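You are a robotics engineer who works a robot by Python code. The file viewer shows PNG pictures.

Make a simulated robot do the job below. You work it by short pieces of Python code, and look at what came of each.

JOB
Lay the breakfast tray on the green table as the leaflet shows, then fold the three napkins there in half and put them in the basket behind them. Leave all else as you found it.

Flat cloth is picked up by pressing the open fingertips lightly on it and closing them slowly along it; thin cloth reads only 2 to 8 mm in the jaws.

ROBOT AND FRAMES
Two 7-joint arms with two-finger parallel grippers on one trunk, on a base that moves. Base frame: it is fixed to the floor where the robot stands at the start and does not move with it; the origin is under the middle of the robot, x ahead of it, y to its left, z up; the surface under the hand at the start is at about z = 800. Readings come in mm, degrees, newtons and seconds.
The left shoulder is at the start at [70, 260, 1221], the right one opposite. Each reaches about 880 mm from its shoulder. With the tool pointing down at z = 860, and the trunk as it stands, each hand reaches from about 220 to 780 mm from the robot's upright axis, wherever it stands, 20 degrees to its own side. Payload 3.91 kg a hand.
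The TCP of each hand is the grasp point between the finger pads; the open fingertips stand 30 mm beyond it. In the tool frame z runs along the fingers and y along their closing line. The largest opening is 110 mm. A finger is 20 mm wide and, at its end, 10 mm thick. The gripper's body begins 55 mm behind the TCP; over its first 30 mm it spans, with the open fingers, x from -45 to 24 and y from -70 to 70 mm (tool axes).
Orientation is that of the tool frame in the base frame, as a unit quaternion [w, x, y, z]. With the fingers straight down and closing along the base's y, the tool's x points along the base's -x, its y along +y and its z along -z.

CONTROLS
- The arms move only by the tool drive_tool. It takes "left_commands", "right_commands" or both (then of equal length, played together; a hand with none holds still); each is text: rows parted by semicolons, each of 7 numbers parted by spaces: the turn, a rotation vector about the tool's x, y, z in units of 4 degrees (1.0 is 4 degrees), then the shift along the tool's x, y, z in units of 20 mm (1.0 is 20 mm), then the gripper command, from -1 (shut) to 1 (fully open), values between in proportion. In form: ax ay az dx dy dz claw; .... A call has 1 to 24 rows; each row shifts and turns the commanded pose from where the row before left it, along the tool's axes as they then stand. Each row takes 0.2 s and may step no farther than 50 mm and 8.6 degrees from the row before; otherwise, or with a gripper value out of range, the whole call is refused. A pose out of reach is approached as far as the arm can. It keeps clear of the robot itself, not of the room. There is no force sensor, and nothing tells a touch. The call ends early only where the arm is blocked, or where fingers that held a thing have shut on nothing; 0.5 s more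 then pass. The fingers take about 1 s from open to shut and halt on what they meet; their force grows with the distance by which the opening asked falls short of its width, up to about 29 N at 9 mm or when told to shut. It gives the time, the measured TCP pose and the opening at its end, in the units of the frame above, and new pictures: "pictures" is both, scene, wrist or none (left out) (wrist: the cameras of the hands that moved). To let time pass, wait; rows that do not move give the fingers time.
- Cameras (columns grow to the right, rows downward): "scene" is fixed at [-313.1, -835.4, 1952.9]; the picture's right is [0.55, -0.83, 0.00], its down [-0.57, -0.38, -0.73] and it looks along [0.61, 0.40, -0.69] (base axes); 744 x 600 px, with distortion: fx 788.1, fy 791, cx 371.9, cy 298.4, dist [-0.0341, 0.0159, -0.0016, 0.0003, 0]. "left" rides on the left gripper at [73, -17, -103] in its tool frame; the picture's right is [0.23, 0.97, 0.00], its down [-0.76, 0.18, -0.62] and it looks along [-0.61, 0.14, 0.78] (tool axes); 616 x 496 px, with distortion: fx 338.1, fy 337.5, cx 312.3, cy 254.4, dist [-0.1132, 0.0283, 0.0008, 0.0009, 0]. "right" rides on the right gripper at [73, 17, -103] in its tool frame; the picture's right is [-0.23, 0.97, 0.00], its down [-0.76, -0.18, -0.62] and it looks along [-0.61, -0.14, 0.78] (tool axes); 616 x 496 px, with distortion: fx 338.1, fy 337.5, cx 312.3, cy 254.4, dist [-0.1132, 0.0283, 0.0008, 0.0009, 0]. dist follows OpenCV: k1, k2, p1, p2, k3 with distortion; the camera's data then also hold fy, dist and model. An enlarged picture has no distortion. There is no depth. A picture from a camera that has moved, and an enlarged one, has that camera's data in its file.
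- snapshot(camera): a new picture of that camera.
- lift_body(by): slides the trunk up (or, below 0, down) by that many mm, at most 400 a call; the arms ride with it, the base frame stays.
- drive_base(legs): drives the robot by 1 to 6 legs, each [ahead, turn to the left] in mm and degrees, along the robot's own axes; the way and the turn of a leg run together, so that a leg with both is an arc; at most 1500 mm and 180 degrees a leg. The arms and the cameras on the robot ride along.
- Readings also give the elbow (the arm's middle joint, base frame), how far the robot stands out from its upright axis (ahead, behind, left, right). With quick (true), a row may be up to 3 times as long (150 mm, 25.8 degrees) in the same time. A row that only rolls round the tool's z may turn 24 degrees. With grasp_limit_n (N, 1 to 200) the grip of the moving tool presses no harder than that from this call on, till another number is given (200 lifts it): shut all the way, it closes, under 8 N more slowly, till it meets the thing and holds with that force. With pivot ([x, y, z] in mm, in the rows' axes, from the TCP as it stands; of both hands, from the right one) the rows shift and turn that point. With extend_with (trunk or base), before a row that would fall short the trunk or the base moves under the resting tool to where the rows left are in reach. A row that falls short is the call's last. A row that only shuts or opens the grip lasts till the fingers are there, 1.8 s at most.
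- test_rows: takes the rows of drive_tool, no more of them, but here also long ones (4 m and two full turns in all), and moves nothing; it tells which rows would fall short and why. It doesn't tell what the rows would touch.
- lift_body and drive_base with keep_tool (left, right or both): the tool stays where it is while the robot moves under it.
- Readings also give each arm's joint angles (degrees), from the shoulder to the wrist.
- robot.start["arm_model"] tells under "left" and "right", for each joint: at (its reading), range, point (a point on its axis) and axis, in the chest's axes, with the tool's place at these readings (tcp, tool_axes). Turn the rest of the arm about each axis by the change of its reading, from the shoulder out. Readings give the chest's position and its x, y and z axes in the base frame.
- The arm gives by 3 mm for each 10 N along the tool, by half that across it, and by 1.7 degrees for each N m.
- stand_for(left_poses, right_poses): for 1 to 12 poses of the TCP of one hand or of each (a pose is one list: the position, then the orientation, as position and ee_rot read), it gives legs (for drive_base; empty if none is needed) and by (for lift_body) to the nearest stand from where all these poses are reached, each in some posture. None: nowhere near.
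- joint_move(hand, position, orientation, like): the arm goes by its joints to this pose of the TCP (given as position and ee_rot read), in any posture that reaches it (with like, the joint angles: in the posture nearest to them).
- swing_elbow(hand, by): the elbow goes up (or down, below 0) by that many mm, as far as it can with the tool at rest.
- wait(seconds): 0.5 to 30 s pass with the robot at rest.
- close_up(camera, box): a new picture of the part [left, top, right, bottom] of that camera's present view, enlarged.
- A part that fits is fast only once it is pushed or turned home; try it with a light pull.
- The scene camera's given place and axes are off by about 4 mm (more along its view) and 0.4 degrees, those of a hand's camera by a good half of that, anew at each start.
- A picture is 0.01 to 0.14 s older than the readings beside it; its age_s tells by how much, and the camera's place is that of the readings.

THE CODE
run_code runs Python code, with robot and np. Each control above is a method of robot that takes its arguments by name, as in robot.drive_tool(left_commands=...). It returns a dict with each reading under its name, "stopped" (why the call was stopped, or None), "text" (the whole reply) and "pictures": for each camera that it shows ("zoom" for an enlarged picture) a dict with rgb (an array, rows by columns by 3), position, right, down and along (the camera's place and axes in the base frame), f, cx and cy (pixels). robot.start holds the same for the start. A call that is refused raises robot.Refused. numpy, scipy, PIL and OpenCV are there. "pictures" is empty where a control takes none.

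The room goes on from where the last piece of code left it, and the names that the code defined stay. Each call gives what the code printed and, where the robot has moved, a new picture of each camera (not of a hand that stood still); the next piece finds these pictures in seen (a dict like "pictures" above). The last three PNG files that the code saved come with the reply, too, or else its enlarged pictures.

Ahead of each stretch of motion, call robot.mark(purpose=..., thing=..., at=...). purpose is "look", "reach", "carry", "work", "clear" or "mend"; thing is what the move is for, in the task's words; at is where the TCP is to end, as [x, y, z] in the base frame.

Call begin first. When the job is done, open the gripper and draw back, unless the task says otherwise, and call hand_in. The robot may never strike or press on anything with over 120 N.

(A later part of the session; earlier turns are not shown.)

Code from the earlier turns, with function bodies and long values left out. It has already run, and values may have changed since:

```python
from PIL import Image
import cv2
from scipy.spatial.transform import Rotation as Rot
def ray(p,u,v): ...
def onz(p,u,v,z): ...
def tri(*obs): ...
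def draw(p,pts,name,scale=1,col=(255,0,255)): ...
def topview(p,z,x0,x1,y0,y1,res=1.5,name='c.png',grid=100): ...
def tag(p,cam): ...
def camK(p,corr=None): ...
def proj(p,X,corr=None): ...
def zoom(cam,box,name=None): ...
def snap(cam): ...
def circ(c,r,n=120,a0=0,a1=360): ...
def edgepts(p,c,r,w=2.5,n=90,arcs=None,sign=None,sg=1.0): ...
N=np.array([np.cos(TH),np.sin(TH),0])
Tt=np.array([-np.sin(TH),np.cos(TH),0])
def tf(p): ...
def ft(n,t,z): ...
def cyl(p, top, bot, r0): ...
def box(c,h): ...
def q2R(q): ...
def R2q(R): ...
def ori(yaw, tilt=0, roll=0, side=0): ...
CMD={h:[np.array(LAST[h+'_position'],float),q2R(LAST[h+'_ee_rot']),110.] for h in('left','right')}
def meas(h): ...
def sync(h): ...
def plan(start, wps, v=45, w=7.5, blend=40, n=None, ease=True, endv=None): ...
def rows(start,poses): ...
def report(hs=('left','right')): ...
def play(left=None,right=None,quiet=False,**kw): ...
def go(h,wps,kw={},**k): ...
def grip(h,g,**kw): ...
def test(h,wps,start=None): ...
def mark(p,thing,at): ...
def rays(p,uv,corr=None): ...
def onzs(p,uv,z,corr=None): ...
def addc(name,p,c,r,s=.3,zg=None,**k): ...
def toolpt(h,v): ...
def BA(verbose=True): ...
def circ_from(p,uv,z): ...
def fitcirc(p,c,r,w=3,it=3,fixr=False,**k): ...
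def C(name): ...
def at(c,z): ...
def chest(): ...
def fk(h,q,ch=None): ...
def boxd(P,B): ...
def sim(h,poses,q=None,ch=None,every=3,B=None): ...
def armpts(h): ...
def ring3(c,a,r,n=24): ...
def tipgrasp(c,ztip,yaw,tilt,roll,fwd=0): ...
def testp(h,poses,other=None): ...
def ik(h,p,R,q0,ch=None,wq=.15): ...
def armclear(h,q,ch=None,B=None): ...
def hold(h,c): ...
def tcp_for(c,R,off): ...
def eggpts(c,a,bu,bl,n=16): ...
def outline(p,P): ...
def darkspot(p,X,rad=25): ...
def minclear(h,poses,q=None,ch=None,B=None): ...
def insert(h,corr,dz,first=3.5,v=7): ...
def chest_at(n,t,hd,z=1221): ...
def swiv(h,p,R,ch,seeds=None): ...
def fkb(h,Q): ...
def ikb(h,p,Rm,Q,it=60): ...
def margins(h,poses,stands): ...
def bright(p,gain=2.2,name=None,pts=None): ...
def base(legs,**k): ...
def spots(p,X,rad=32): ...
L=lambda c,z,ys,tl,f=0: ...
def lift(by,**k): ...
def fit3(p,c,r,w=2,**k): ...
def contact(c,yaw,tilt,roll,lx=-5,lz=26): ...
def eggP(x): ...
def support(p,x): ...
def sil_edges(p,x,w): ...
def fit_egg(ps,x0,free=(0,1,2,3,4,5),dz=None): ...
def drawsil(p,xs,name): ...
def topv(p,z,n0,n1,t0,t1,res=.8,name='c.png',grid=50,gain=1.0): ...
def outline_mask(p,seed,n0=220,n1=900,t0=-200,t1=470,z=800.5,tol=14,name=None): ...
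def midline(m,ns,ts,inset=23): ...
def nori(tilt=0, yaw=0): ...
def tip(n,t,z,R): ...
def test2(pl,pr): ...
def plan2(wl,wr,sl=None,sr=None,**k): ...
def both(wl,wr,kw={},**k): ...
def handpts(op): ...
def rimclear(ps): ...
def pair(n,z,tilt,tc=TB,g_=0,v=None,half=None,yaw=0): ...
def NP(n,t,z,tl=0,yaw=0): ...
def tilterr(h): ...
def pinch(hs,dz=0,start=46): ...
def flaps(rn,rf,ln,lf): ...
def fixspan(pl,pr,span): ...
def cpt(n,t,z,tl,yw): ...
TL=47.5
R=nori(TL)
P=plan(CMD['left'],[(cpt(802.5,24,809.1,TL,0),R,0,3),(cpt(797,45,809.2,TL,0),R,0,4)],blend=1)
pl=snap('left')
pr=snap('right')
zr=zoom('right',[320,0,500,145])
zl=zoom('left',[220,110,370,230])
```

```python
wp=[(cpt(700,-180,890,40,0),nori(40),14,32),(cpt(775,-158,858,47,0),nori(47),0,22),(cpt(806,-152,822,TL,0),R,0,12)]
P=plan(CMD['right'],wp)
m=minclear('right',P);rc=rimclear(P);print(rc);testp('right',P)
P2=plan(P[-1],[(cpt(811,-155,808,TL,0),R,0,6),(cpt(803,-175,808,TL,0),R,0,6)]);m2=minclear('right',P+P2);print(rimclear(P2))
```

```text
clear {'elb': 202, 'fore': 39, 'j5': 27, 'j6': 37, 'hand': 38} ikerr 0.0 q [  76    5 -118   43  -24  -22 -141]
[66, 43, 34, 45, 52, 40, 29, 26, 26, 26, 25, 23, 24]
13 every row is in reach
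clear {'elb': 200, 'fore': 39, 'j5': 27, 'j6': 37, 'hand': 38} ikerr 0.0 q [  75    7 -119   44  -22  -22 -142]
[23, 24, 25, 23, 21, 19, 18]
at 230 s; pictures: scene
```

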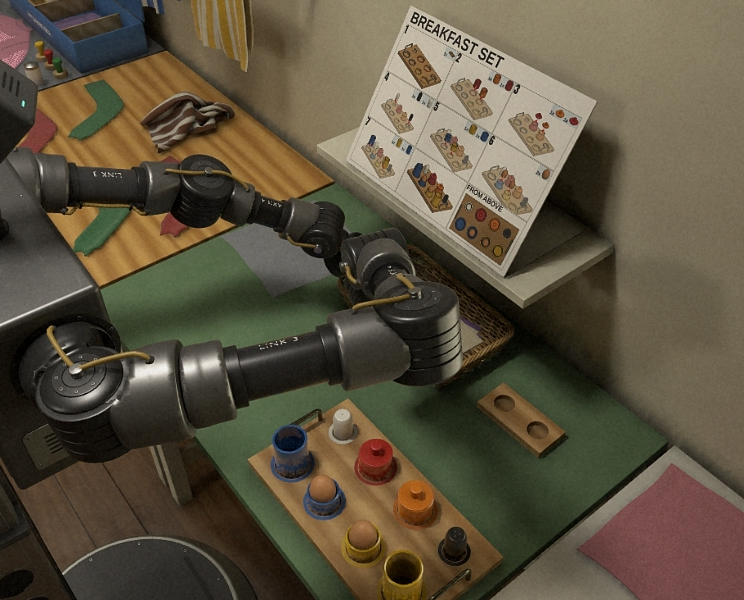

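```python
mark('mend','even out the layers of the folded napkins',cpt(811,-155,809,TL,0))
zr0=zr
P=plan(CMD['right'],[(cpt(700,-180,890,40,0),nori(40),14,32),(cpt(772,-168,858,47,0),nori(47),0,22),(cpt(785,-168,842,TL,0),R,0,16)])
m=minclear('right',P);rc=rimclear(P);print(rc)
assert min(m.values())>22 and min(rc)>10
play(right=P);report(['left'])
pr=snap('right');Image.fromarray(cv2.resize(bright(pr,1.7)['rgb'],None,fx=1.6,fy=1.6,interpolation=cv2.INTER_CUBIC)).save('c.png')
uv=proj(pr,np.array([ft(810,-155,808)]))[0];print(uv)
zr=zoom('right',[uv[0]-75,uv[1]-70,uv[0]+75,uv[1]+50]);Image.fromarray(bright(zr,1.8)['rgb']).save('a.png')
topv(pr,808,740,850,-210,-70,.2,'b.png',gain=1.8,grid=10)
```

```text
clear {'elb': 208, 'fore': 45, 'j5': 34, 'j6': 38, 'hand': 38} ikerr 0.0 q [  80   11 -117   58  -27  -29 -138]
[67, 43, 34, 45, 51, 39, 28, 26, 24, 23]
right ntz [ 769.  -169.   869.3] err [ 0.4 -1.   0.8] rot err 0.46 grip 0.0 elbow [ 430.5 -318.4 1174. ] J [79.9, 11.5, -117.1, 57.7, -26.7, -29.0, -137.8]
left ntz [781.4  44.2 837. ] err [ 0.8 -0.8  1.3] rot err 0.32 grip 0.0 elbow [ 426.7  187.3 1127. ] J [72.1, -5.2, -113.2, 33.3, -27.7, -26.0, 39.0]
[270.7 140.8]
at 233 s; pictures: scene, right, c.png, a.png, b.png
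```

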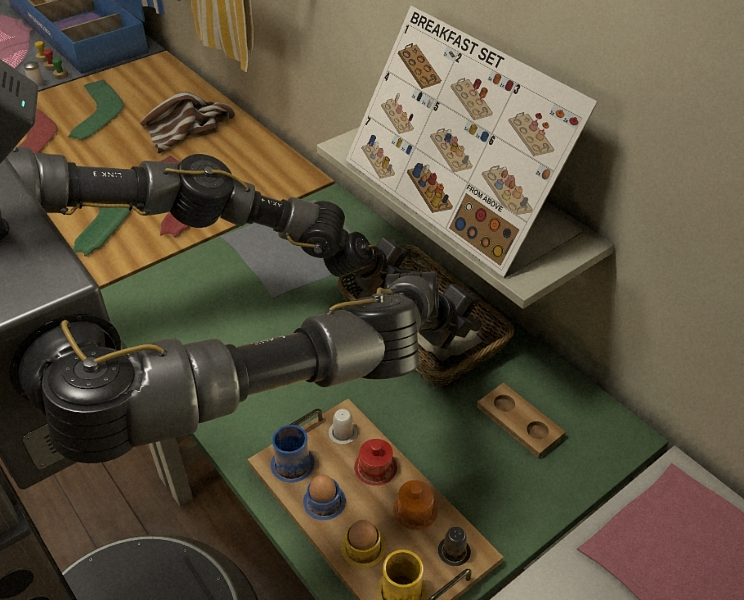

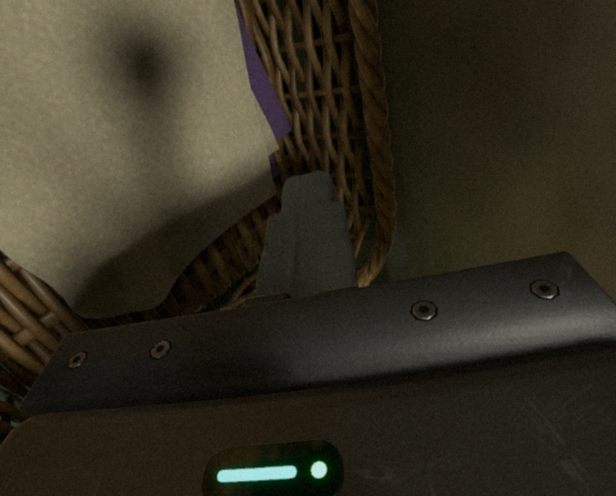

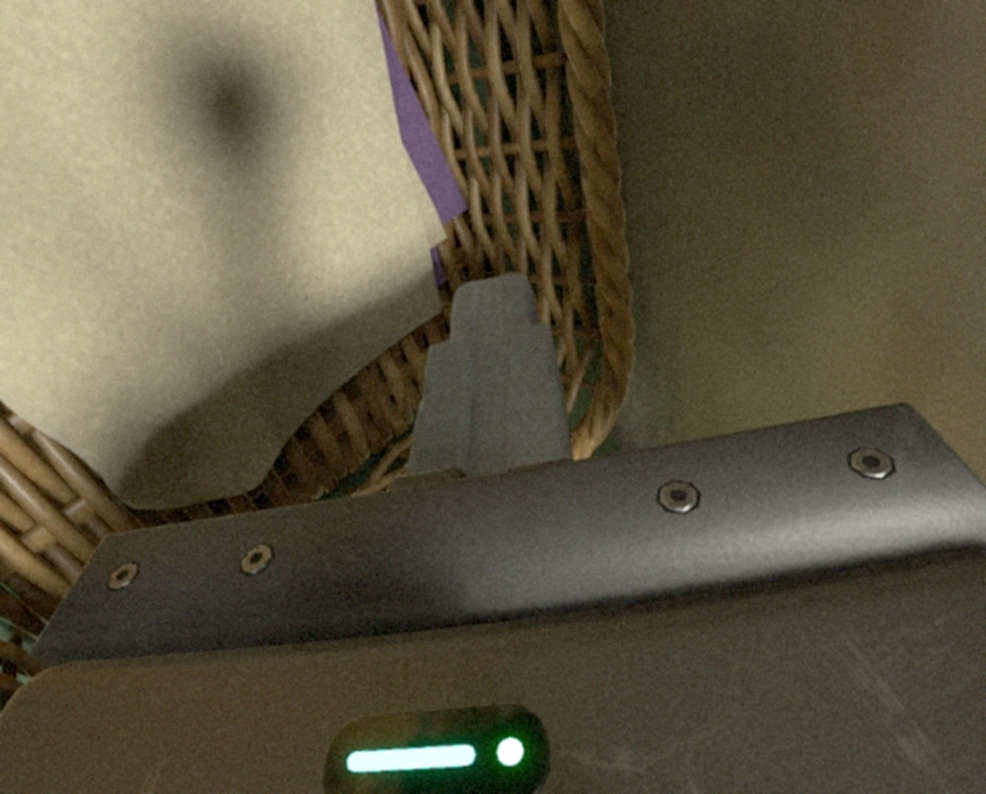

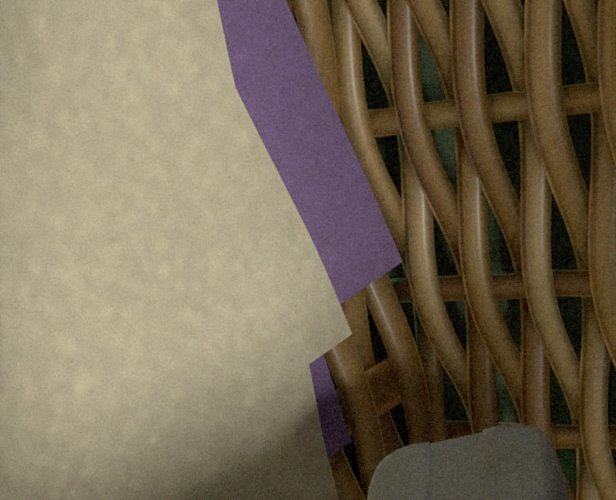

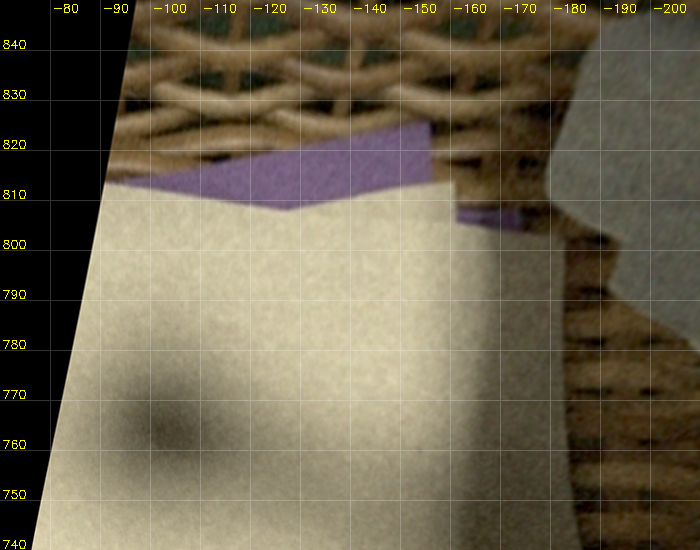

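```python
c1,e1=tri([(zr0,499,37),(zr,352,334)]) if False else (None,None)
P=plan(CMD['right'],[(cpt(810.5,-151,816,TL,0),R,0,13),(cpt(811,-151,811.5,TL,0),R,0,4)],blend=4)
m=minclear('right',P);rc=rimclear(P);print(rc)
assert min(m.values())>22 and min(rc)>10
play(right=P);report(['left'])
pr=snap('right')
uv=proj(pr,np.array([ft(810,-150,808)]))[0];print(uv)
zr=zoom('right',[uv[0]-75,uv[1]-70,uv[0]+75,uv[1]+50]);im=bright(zr,2.2)['rgb'].copy()
pm,Rm=meas('right')[:2]
for Pt,col in((ft(811,-141,811.5),(255,0,0)),(ft(811,-141,808.5),(0,255,0)),(ft(813.6,-161,808),(0,0,255)),(ft(808,-128,808),(0,255,255))):
    u=proj(zr,np.array([Pt]))[0];cv2.circle(im,(int(u[0]),int(u[1])),3,col,-1)
Image.fromarray(im).save('a.png')
topv(pr,808,770,840,-180,-100,.12,'b.png',gain=2.2,grid=10)
```

```text
clear {'elb': 201, 'fore': 40, 'j5': 29, 'j6': 44, 'hand': 91} ikerr 0.0 q [  74    3 -118   38  -23  -20 -142]
[22, 22, 22, 25, 26, 26]
right ntz [ 794.8 -151.5  838.6] err [ 0.3 -0.5  0.6] rot err 0.37 grip 0.0 elbow [ 425.2 -261.1 1137. ] J [74.3, 2.7, -118.1, 37.8, -23.3, -20.0, -141.7]
left ntz [781.3  44.4 837. ] err [ 0.8 -0.6  1.3] rot err 0.32 grip 0.0 elbow [ 426.7  187.3 1127. ] J [72.1, -5.3, -113.2, 33.3, -27.7, -26.0, 39.0]
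[281.4 197. ]
at 234 s; pictures: scene, right, a.png, b.png
```

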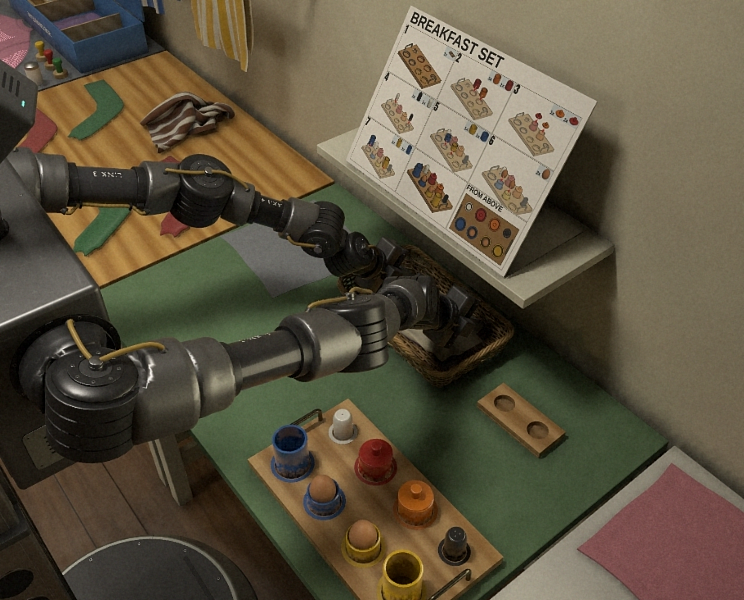

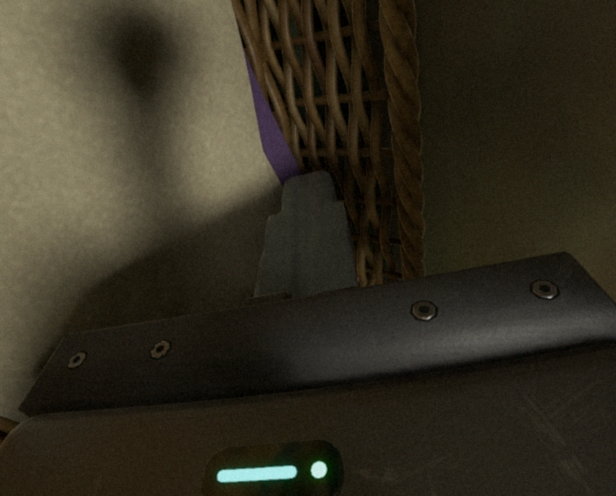

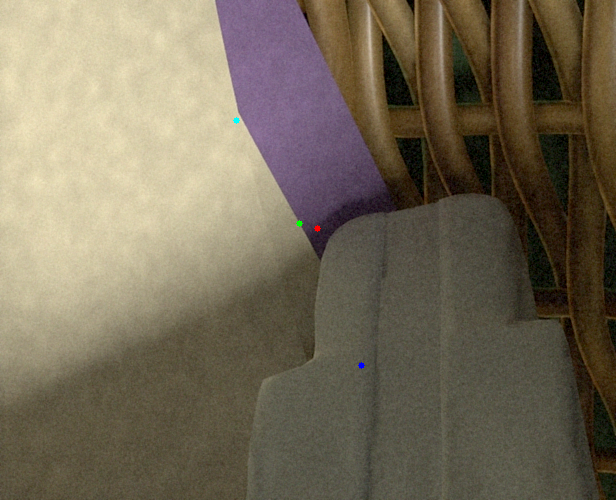

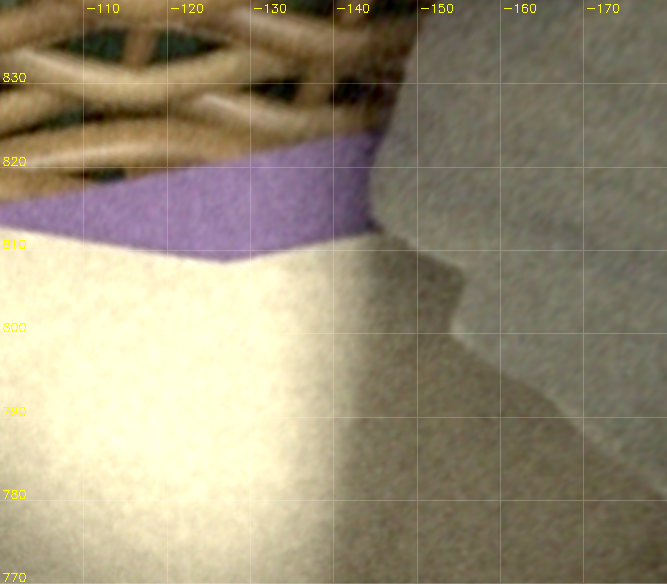

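```python
mark('work','even out the layers of the folded napkins',cpt(803,-173,807.5,TL,0))
Pr=plan(CMD['right'],[(cpt(810,-152.5,807.3,TL,0),R,0,2.5)],n=3)
Pl=plan(CMD['left'],[(cpt(797,44.5,809.8,TL,0),R,0,3)],n=3)
Pr+=plan(Pr[-1],[(cpt(806,-163.5,807.3,TL,0),R,0,4)])
play(left=Pl,right=Pr)
pr=snap('right');pl=snap('left')
uv=proj(pr,np.array([ft(805,-155,808)]))[0]
zr=zoom('right',[uv[0]-100,uv[1]-120,uv[0]+100,uv[1]+40]);Image.fromarray(bright(zr,2.0)['rgb']).save('a.png')
topv(pr,809,670,840,-210,-90,.2,'b.png',gain=2.,grid=10)
zl=zoom('left',[220,110,370,230]);Image.fromarray(bright(zl,2.5)['rgb']).save('c.png')
```

```text
left ntz [780.4  44.6 837.1] err [-0.1  0.1  0.8] rot err 0.31 grip 0.0 elbow [ 427.3  188.5 1127. ] J [72.2, -5.1, -113.2, 33.7, -27.8, -26.2, 39.1]
right ntz [ 790.1 -163.4  836.1] err [0.5 0.1 2.3] rot err 0.42 grip 0.0 elbow [ 425.5 -277.9 1139. ] J [74.7, 5.2, -118.6, 41.6, -22.1, -21.4, -141.4]
at 236 s; pictures: scene, right, a.png, b.png, c.png
```

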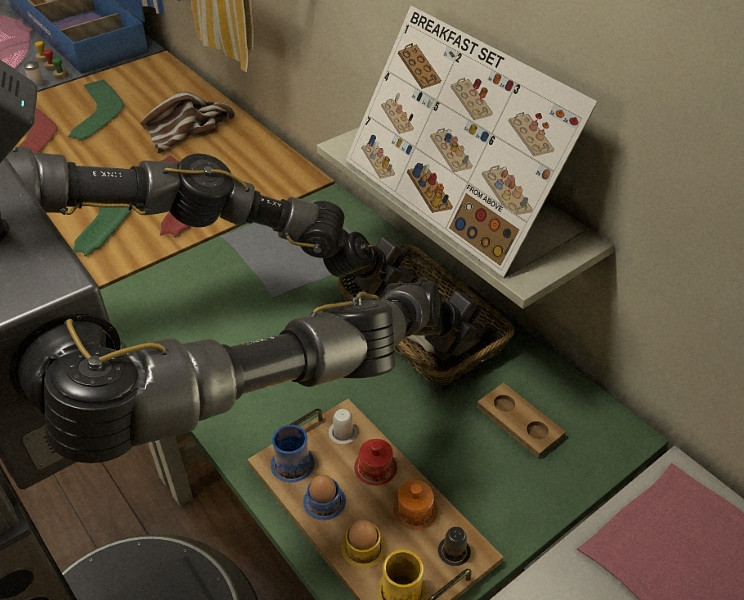

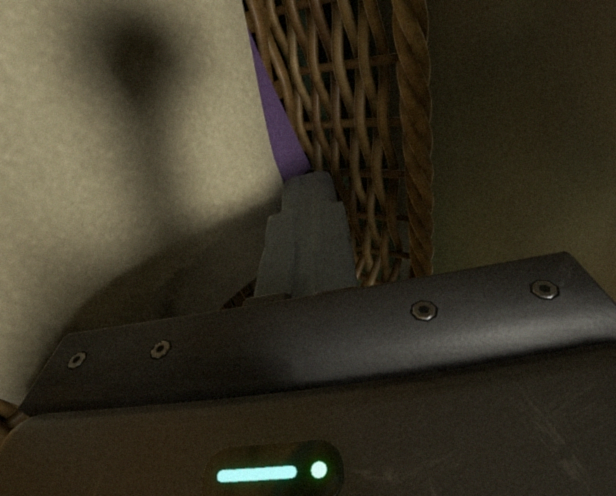

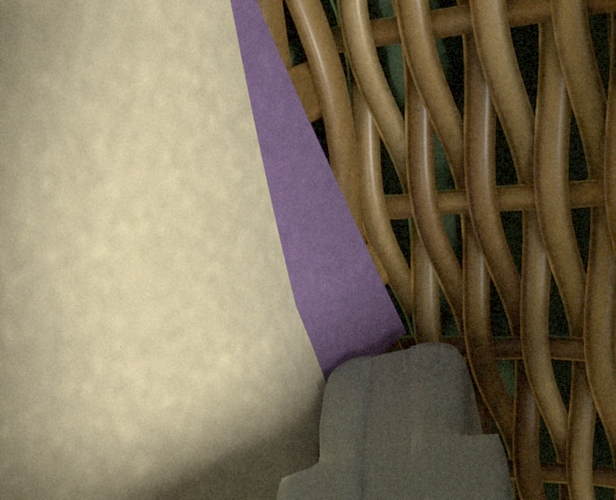

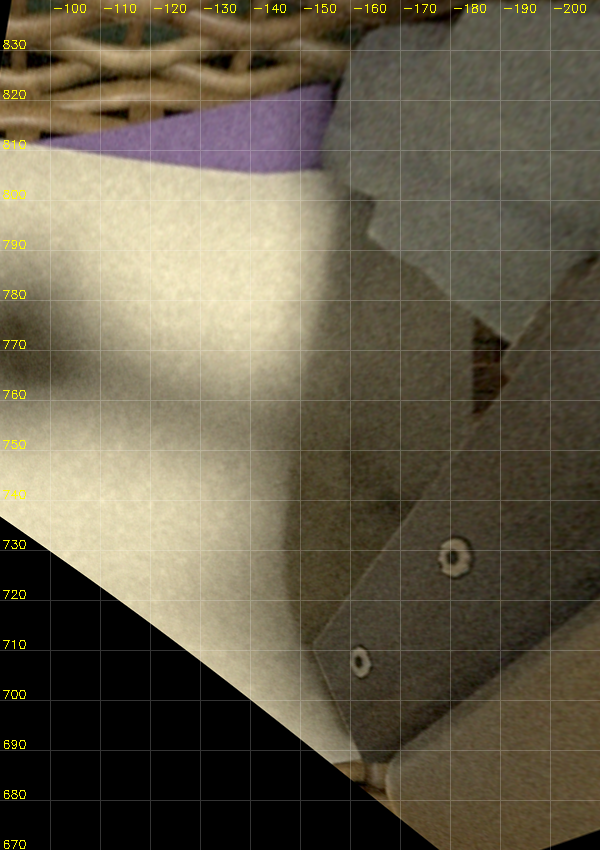

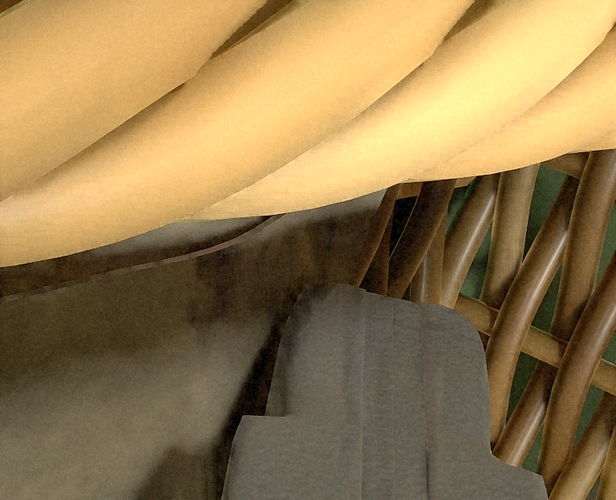

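```python
Pr=plan(CMD['right'],[(cpt(804.5,-173.5,807.5,TL,0),R,0,4)])
play(right=Pr,quiet=True)
mark('clear','beige napkin',cpt(730,-150,872,42,0))
wl=[(cpt(795,43,822,TL,0),R,0,8),(cpt(765,36,850,46,0),nori(46),0,16),(cpt(728,30,870,42,0),nori(42),6,18)]
wr=[(cpt(802,-173,822,TL,0),R,0,8),(cpt(768,-168,850,46,0),nori(46),0,16),(cpt(728,-165,870,42,0),nori(42),6,18)]
Pl,Pr=plan2(wl,wr,blend=12)
ml=minclear('left',Pl);mr=minclear('right',Pr);print(rimclear(Pl),rimclear(Pr))
assert min(ml.values())>22 and min(mr.values())>22 and min(rimclear(Pl))>8 and min(rimclear(Pr))>8
play(left=Pl,right=Pr)
pr=snap('right');pl=snap('left')
topv(pl,809,650,850,-80,110,.25,'a.png',gain=1.8,grid=20)
topv(pr,808,650,850,-230,-40,.25,'b.png',gain=1.8,grid=20)
```

```text
clear {'elb': 194, 'fore': 43, 'j5': 31, 'j6': 43, 'hand': 55} ikerr 0.0 q [  80    3 -104   63  -49  -38   54]
clear {'elb': 201, 'fore': 42, 'j5': 30, 'j6': 42, 'hand': 55} ikerr 0.0 q [  85   17 -113   75  -40  -33 -129]
[12, 13, 17, 18, 18, 17, 25, 34, 38] [19, 19, 20, 20, 20, 18, 24, 34, 38]
left ntz [714.9  30.4 897.6] err [ 0.8  0.4 -0.3] rot err 0.17 grip 6.0 elbow [ 449.2  240.1 1184. ] J [81.1, 3.1, -105.7, 63.9, -49.2, -37.7, 55.1]
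right ntz [ 714.5 -165.5  897.9] err [ 0.3 -0.5 -0. ] rot err 0.36 grip 6.0 elbow [ 430.5 -353.2 1207. ] J [85.1, 16.9, -113.2, 75.4, -40.3, -33.8, -128.7]
at 240 s; pictures: scene, right, left, a.png, b.png
```

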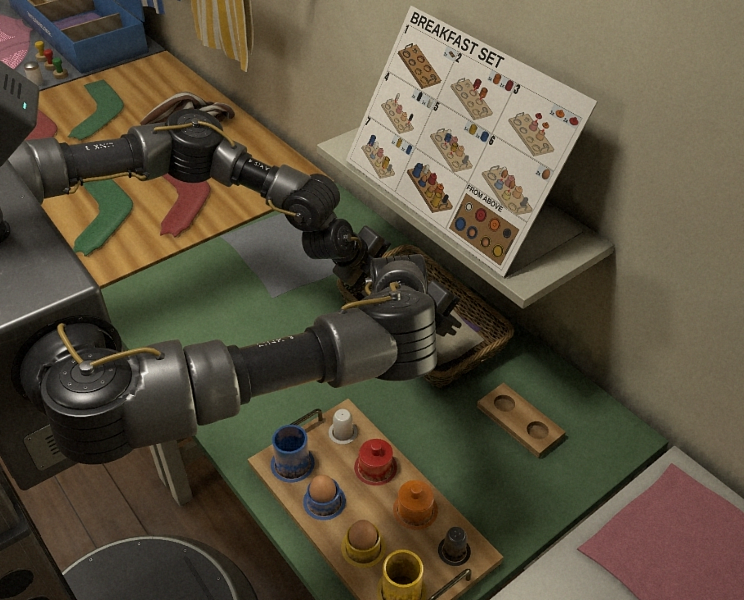

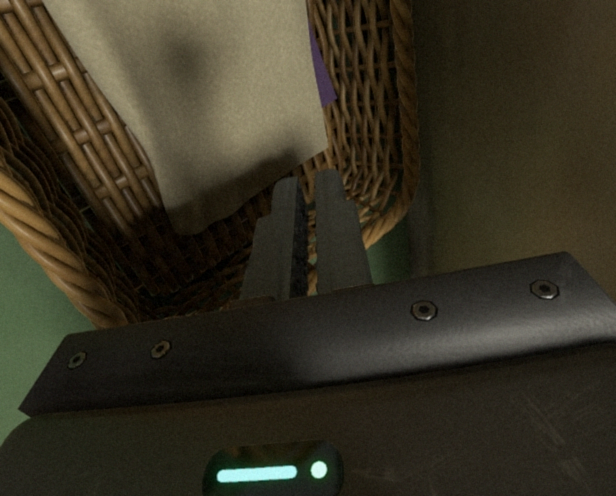

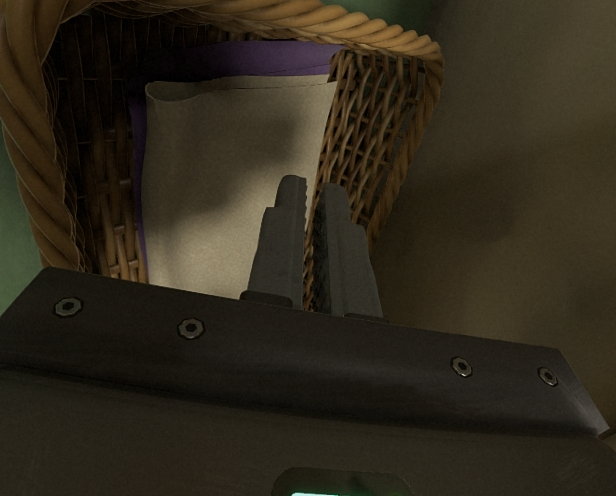

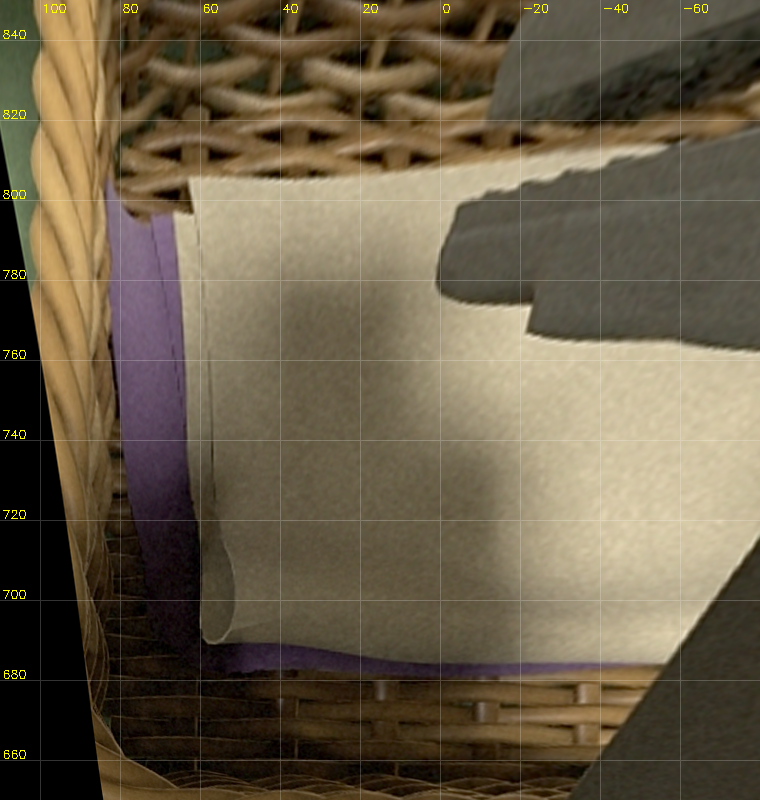

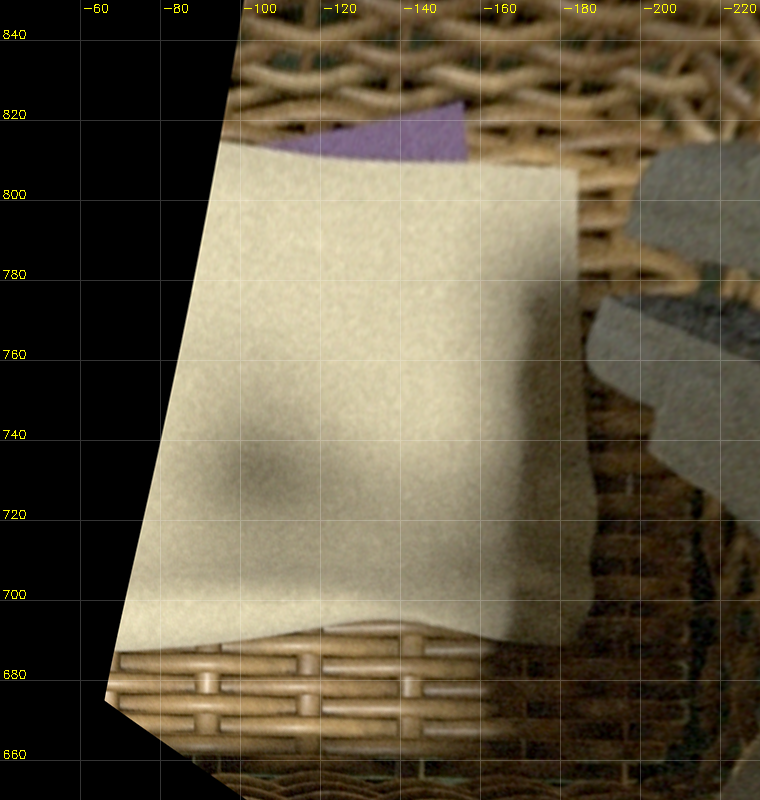

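```python
HALF=103
for hd in(-1.3,24.7):
  for yw in(0,15):
    print('heading',hd,'yaw',yw)
    for nc in(400,440,480):
        row=[]
        for tc in(60,100,140,180,220,290):
            a=pair(nc,798.6,0,tc,yaw=yw);b=pair(nc+22,936,10,tc,yaw=yw)
            ml=margins('left',[a[0],b[0]],[(0,0,hd,1253)]).min();mr=margins('right',[a[1],b[1]],[(0,0,hd,1253)]).min()
            row.append('%d:%4d/%4d'%(tc,ml,mr))
        print(nc,row)
ps=snap('scene');topv(ps,801,230,910,-150,470,.8,'a.png',gain=1.2)
```

```text
heading -1.3 yaw 0
400 ['60:  11/  20', '100:   9/  15', '140:   8/  10', '180:   8/   5', '220:   9/   0', '290:  14/ -86']
440 ['60:  19/  22', '100:  17/  17', '140:  16/  11', '180:  16/   6', '220:  17/   0', '290:  17/-101']
480 ['60:  23/  23', '100:  22/  17', '140:  21/  11', '180:  20/   5', '220:  19/ -18', '290:  18/-169']
heading -1.3 yaw 15
400 ['60:   6/  22', '100:   4/  17', '140:   2/  11', '180:   2/   6', '220:   3/   0', '290:   7/-106']
440 ['60:  14/  22', '100:  12/  17', '140:  11/  11', '180:  11/   5', '220:  11/ -15', '290:  15/-123']
480 ['60:  22/  21', '100:  21/  15', '140:  20/   9', '180:  19/   2', '220:  18/ -54', '290:  16/-142']
heading 24.7 yaw 0
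400 ['60:  16/  -2', '100:  21/   5', '140:  23/  11', '180:  23/  17', '220:  24/  22', '290:  24/  15']
440 ['60:  13/   6', '100:  18/  11', '140:  22/  17', '180:  23/  22', '220:  23/  22', '290:  24/  18']
480 ['60:   9/  13', '100:  14/  18', '140:  19/  21', '180:  22/  22', '220:  23/  22', '290:  23/  20']
heading 24.7 yaw 15
400 ['60:  15/   3', '100:  20/   8', '140:  23/  14', '180:  23/  20', '220:  24/  23', '290:  23/  19']
440 ['60:  14/  10', '100:  19/  15', '140:  23/  20', '180:  23/  23', '220:  24/  23', '290:  24/  20']
480 ['60:  12/  18', '100:  17/  21', '140:  21/  22', '180:  23/  22', '220:  23/  23', '290:  23/  21']
at 240 s; pictures: a.png
```

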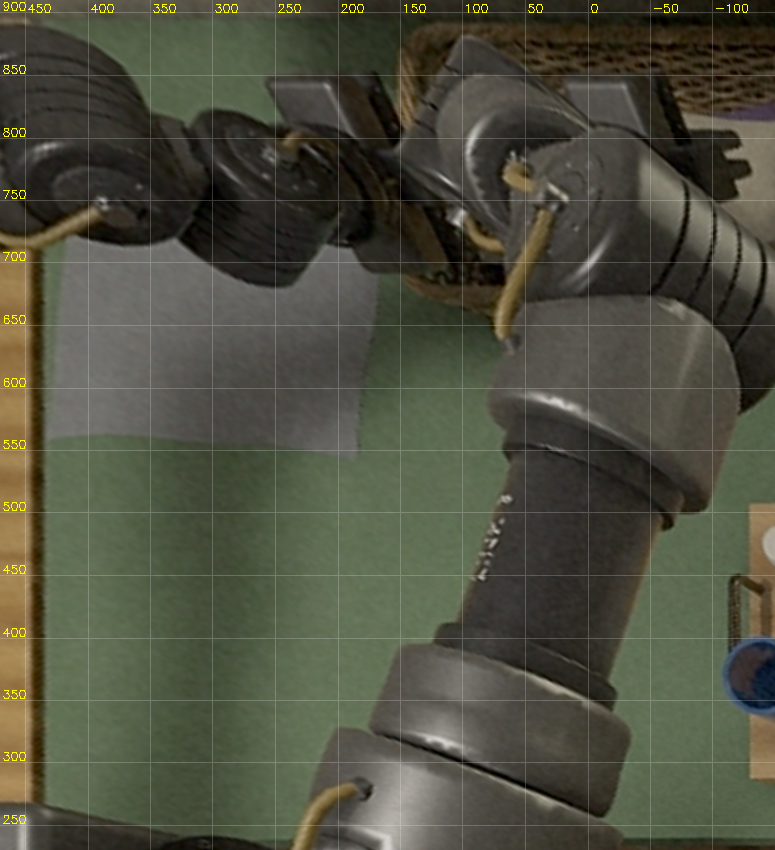

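```python
def rz(a): return Rot.from_euler('z',a,degrees=True)
RD=nori(0,90-4.3);print(RD.apply([1,0,0])@N,RD.apply([1,0,0])@Tt)
wl=[(tip(690,42,898,nori(36)),nori(36),14,24),(ft(590,130,940),nori(18,14),40,42),(ft(572,290,885),nori(0,75),95,42),(ft(574,305,840),RD,100,20)]
wr=[(tip(690,-160,898,nori(36)),nori(36),14,24),(ft(590,-125,940),nori(18,-8),30,42),(ft(510,-60,905),nori(4,-24),44,30),(ft(478,-22,885),nori(0,-30),46,20)]
Pl,Pr=plan2(wl,wr)
print(len(Pl));ml=minclear('left',Pl);mr=minclear('right',Pr);print(rimclear(Pl),rimclear(Pr));test2(Pl,Pr)
P2=plan(Pl[-1],[(ft(574,305,829),RD,100,8),(ft(337,295,829),RD,100,16)]);minclear('left',Pl+P2)
print(margins('left',[(ft(574,305,829),RD),(ft(450,300,829),RD),(ft(337,295,829),RD)],[(0,0,-1.3,1253),(0,0,24.7,1253)]).round())
```

```text
-0.9971851335251158 0.07497872682632795
18
clear {'elb': 196, 'fore': 66, 'j5': 57, 'j6': 53, 'hand': 37} ikerr 0.0 q [ 71  35 -83  74 -81 -14 124]
clear {'elb': 198, 'fore': 72, 'j5': 61, 'j6': 52, 'hand': 38} ikerr 0.0 q [  83    1 -100   87  -80   -7  -65]
[47, 44, 33, 34, 50, 64, 74, 85, 91, 99, 107, 116, 125, 133, 137, 141, 140, 140] [44, 45, 42, 34, 34, 41, 57, 56, 58, 61, 68, 77, 88, 97, 104, 111, 117, 120]
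18 every row is in reach
clear {'elb': 196, 'fore': 66, 'j5': 57, 'j6': 53, 'hand': 37} ikerr 0.0 q [ 62  51 -91 130 -83 -28 165]
[[ 23.  22.   7.]
 [-14.  22.  21.]]
at 240 s; pictures: scene
```

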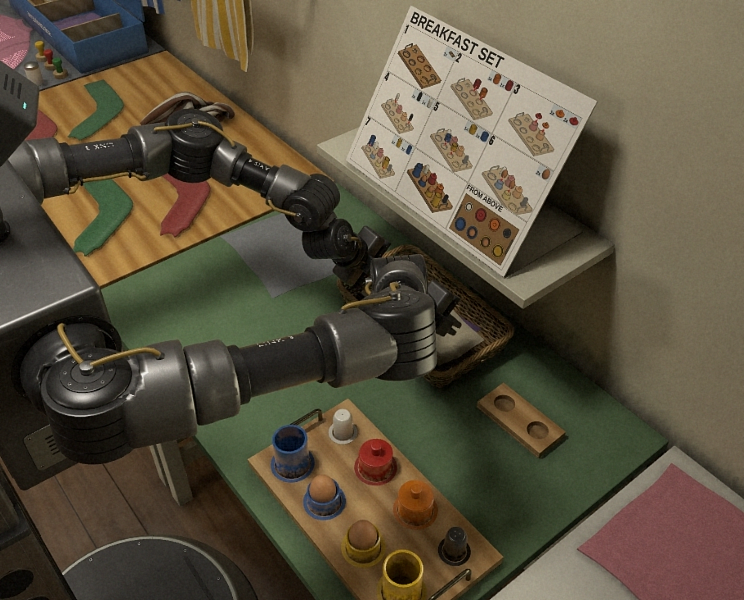

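```python
mark('reach','grey napkin',ft(574,305,829))
play(left=Pl,right=Pr)
pl=snap('left');ps=snap('scene')
topv(pl,800.8,500,850,130,470,.45,'a.png',gain=1.3)
```

```text
left ntz [574.7 305.5 839.9] err [ 0.7  0.5 -0.1] rot err 0.22 grip 98.9 elbow [ 405.   439.3 1198. ] J [82.2, 34.2, -107.4, 77.6, -67.4, -1.8, 131.0]
right ntz [478.9 -21.5 883.8] err [ 0.9  0.5 -1.2] rot err 0.36 grip 46.9 elbow [ 442.9 -238.4 1230. ] J [88.3, -0.4, -109.6, 88.6, -70.6, -1.4, -61.9]
at 244 s; pictures: scene, right, left, a.png
```

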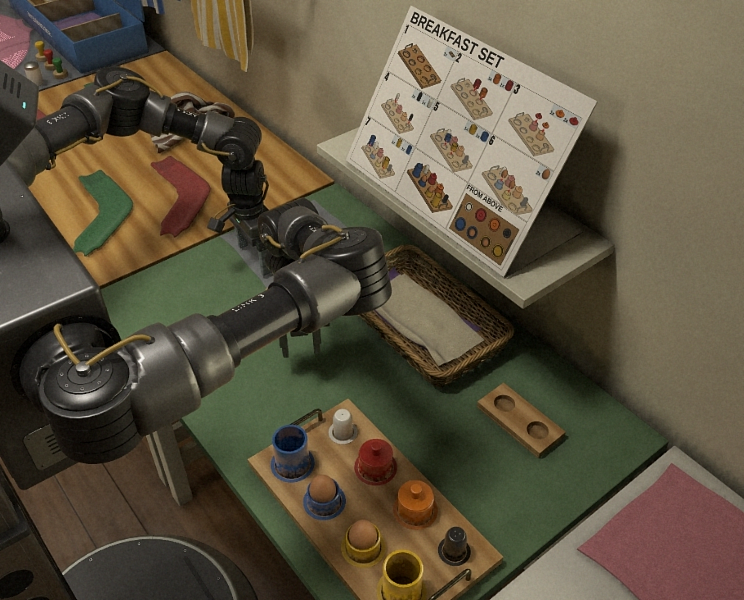

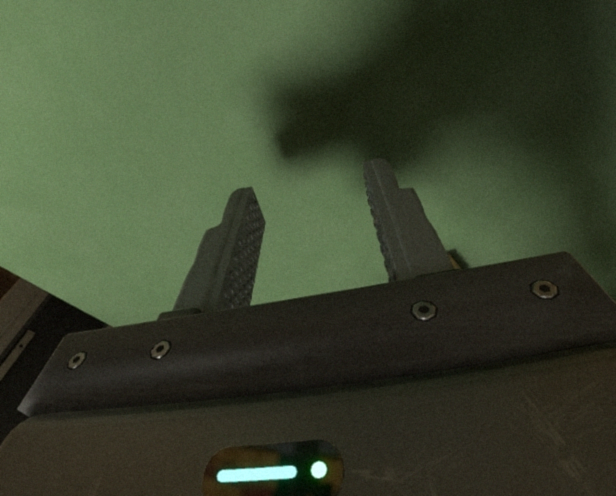

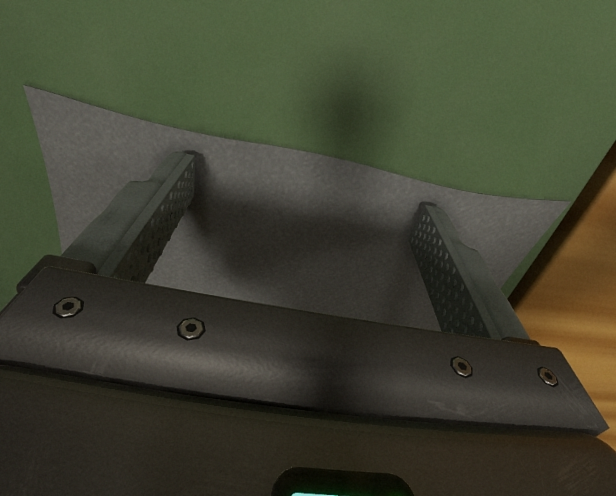

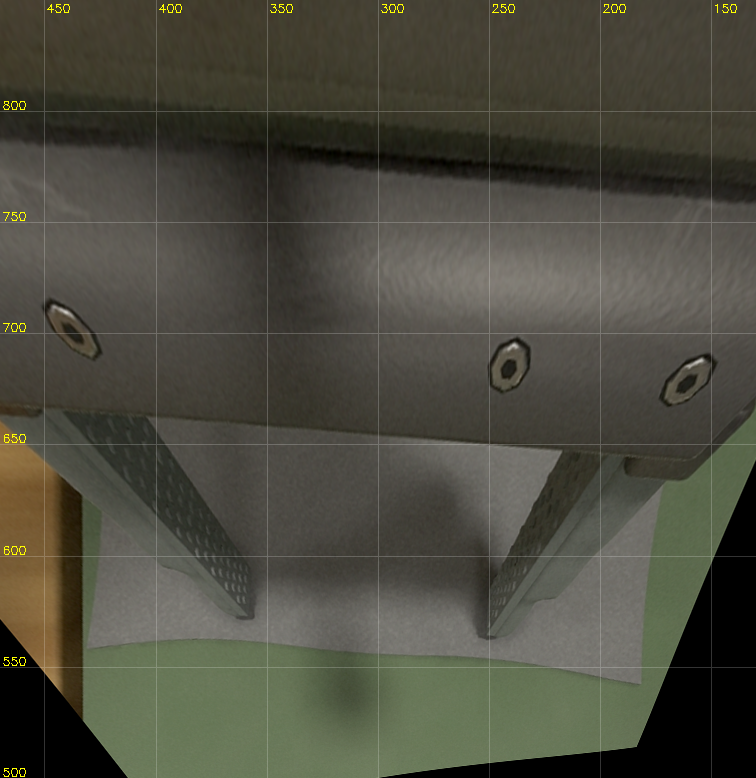

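```python
mark('work','grey napkin: slide it out from under the shelf',ft(342,293,829.3))
P=plan(CMD['left'],[(ft(574,305,829.2),RD,100,6)])
P+=plan(P[-1],[(ft(520,302,829.2),RD,100,12)])
play(left=P)
pl=snap('left')
topv(pl,800.8,440,650,130,470,.45,'a.png',gain=1.3)
```

```text
left ntz [522.7 301.9 831.7] err [ 2.7 -0.1  2.5] rot err 0.47 grip 98.9 elbow [ 386.7  469.  1193. ] J [81.1, 39.4, -107.7, 92.0, -66.5, -8.1, 139.0]
at 246 s; pictures: scene, left, a.png
```

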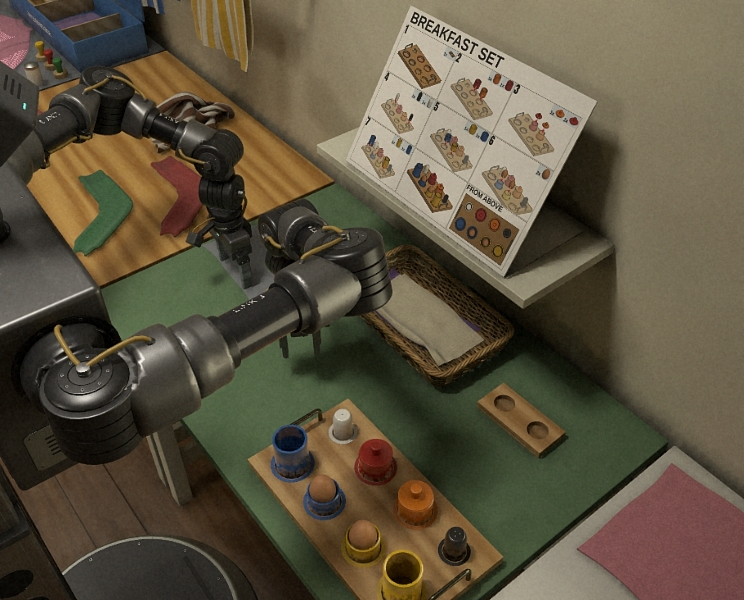

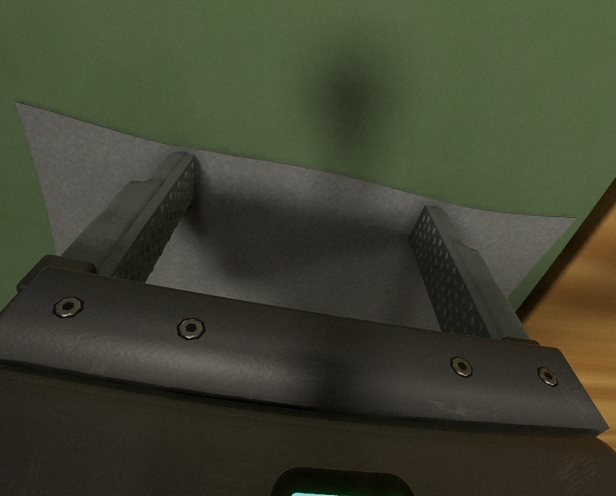

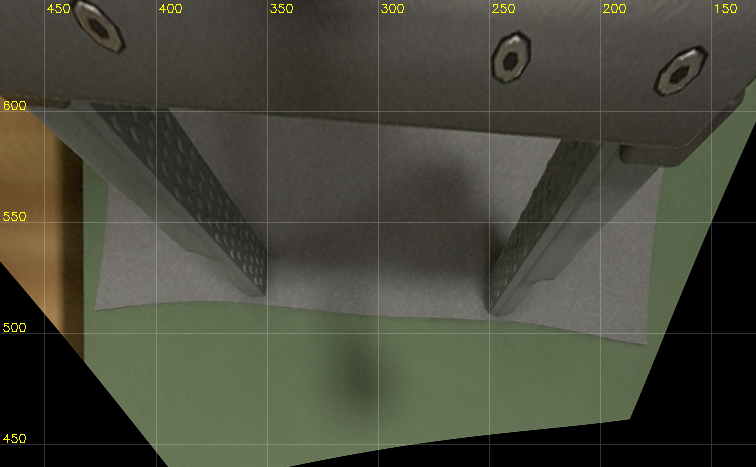

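```python
P=plan(CMD['left'],[(ft(338,293,829.2),RD,100,17)])
testp('left',P)
play(left=P)
pl=snap('left')
topv(pl,800.8,260,470,130,470,.45,'a.png',gain=1.3)
ps=snap('scene');topv(ps,801,230,700,50,470,.7,'b.png',gain=1.3)
```

```text
12 every row is in reach
left ntz [341.3 293.1 831.7] err [3.3 0.1 2.5] rot err 0.60 grip 98.9 elbow [ 342.2  517.5 1171. ] J [75.1, 48.7, -110.2, 129.9, -71.0, -28.1, 165.3]
at 249 s; pictures: scene, left, a.png, b.png
```

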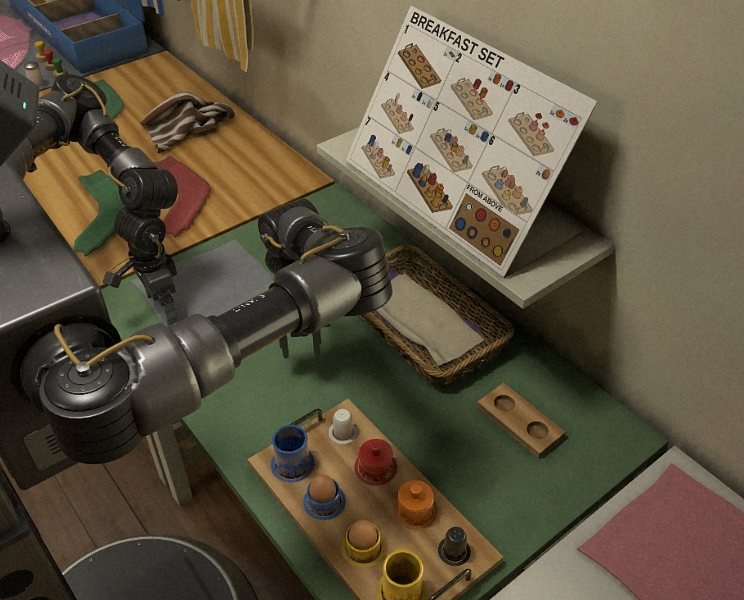

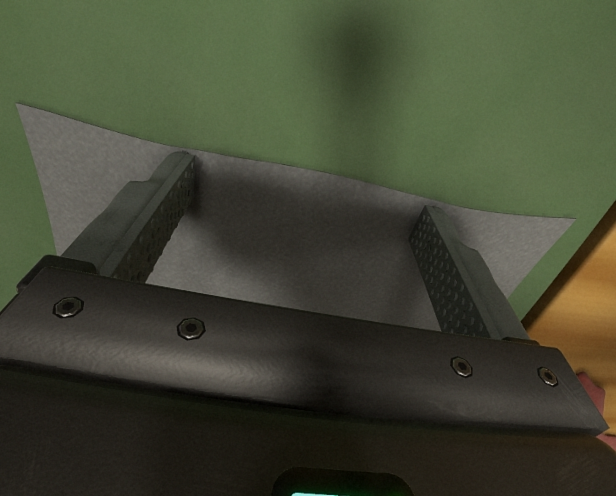

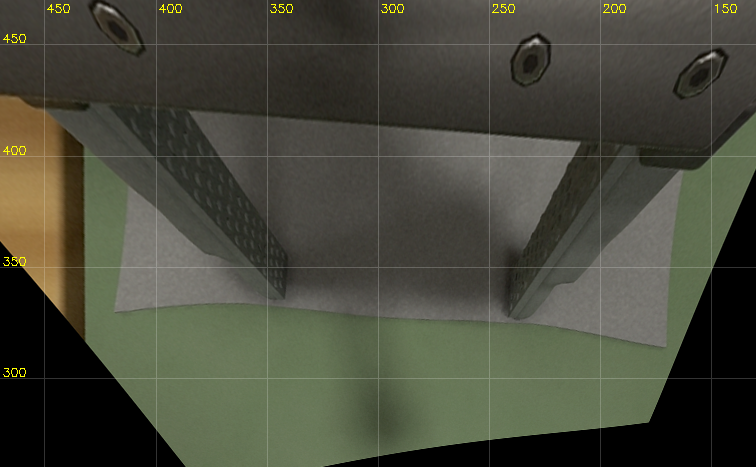

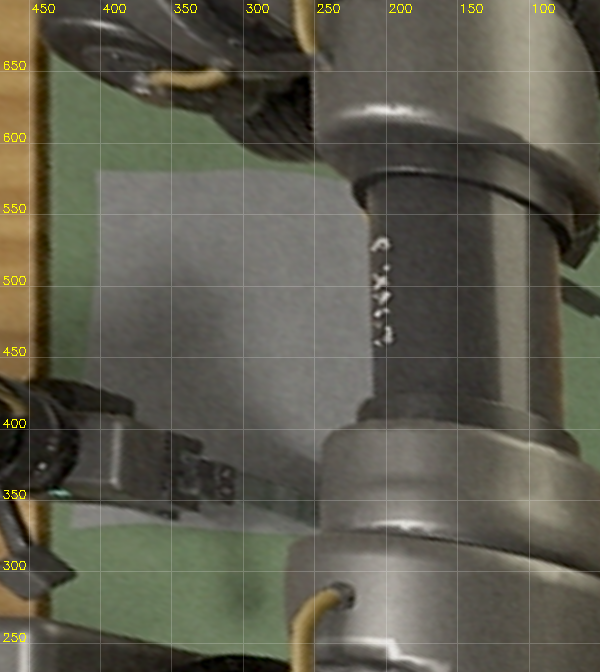

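```python
RN=nori(0,-3.8)
mark('reach','grey napkin',ft(460,388,829))
P=plan(CMD['left'],[(ft(341,293,842),RD,100,8),(ft(385,330,872),nori(0,50),75,30),(ft(456,388,880),RN,46,30)],blend=14)
testp('left',P);minclear('left',P)
play(left=P)
base([[0,26]],keep_tool='left')
pl=snap('left');pr=snap('right');ps=snap('scene')
topv(pl,800.8,290,610,130,450,.45,'a.png',gain=1.3);topv(pr,799.3,290,610,110,430,.45,'b.png',gain=1.1)
```

```text
15 every row is in reach
clear {'elb': 393, 'fore': 245, 'j5': 245, 'j6': 242, 'hand': 229} ikerr 0.0 q [  87   57 -109  108  -70   -8   48]
left ntz [456.1 388.7 879.9] err [ 0.1  0.7 -0.1] rot err 0.32 grip 47.4 elbow [ 313.4  553.2 1230. ] J [87.3, 56.8, -109.4, 108.4, -69.9, -8.3, 47.6]
stopped None base [-0.5 -1.5  0. ] 25.099999999999998 chest [   0.4    0.1 1248.8]
left ntz [454.2 390.1 880.1] err [0. 0. 0.] rot err 0.00 grip 47.4 elbow [ 257.7  492.5 1225. ] J [87.9, 16.2, -109.2, 77.6, -70.3, 2.0, 33.4]
right ntz [439.6 192.1 883.2] err [0. 0. 0.] rot err 0.00 grip 46.9 elbow [ 502.5  -18.3 1228. ] J [88.5, -0.4, -109.3, 88.6, -71.0, -1.1, -62.0]
at 257 s; pictures: scene, right, left, a.png, b.png
```

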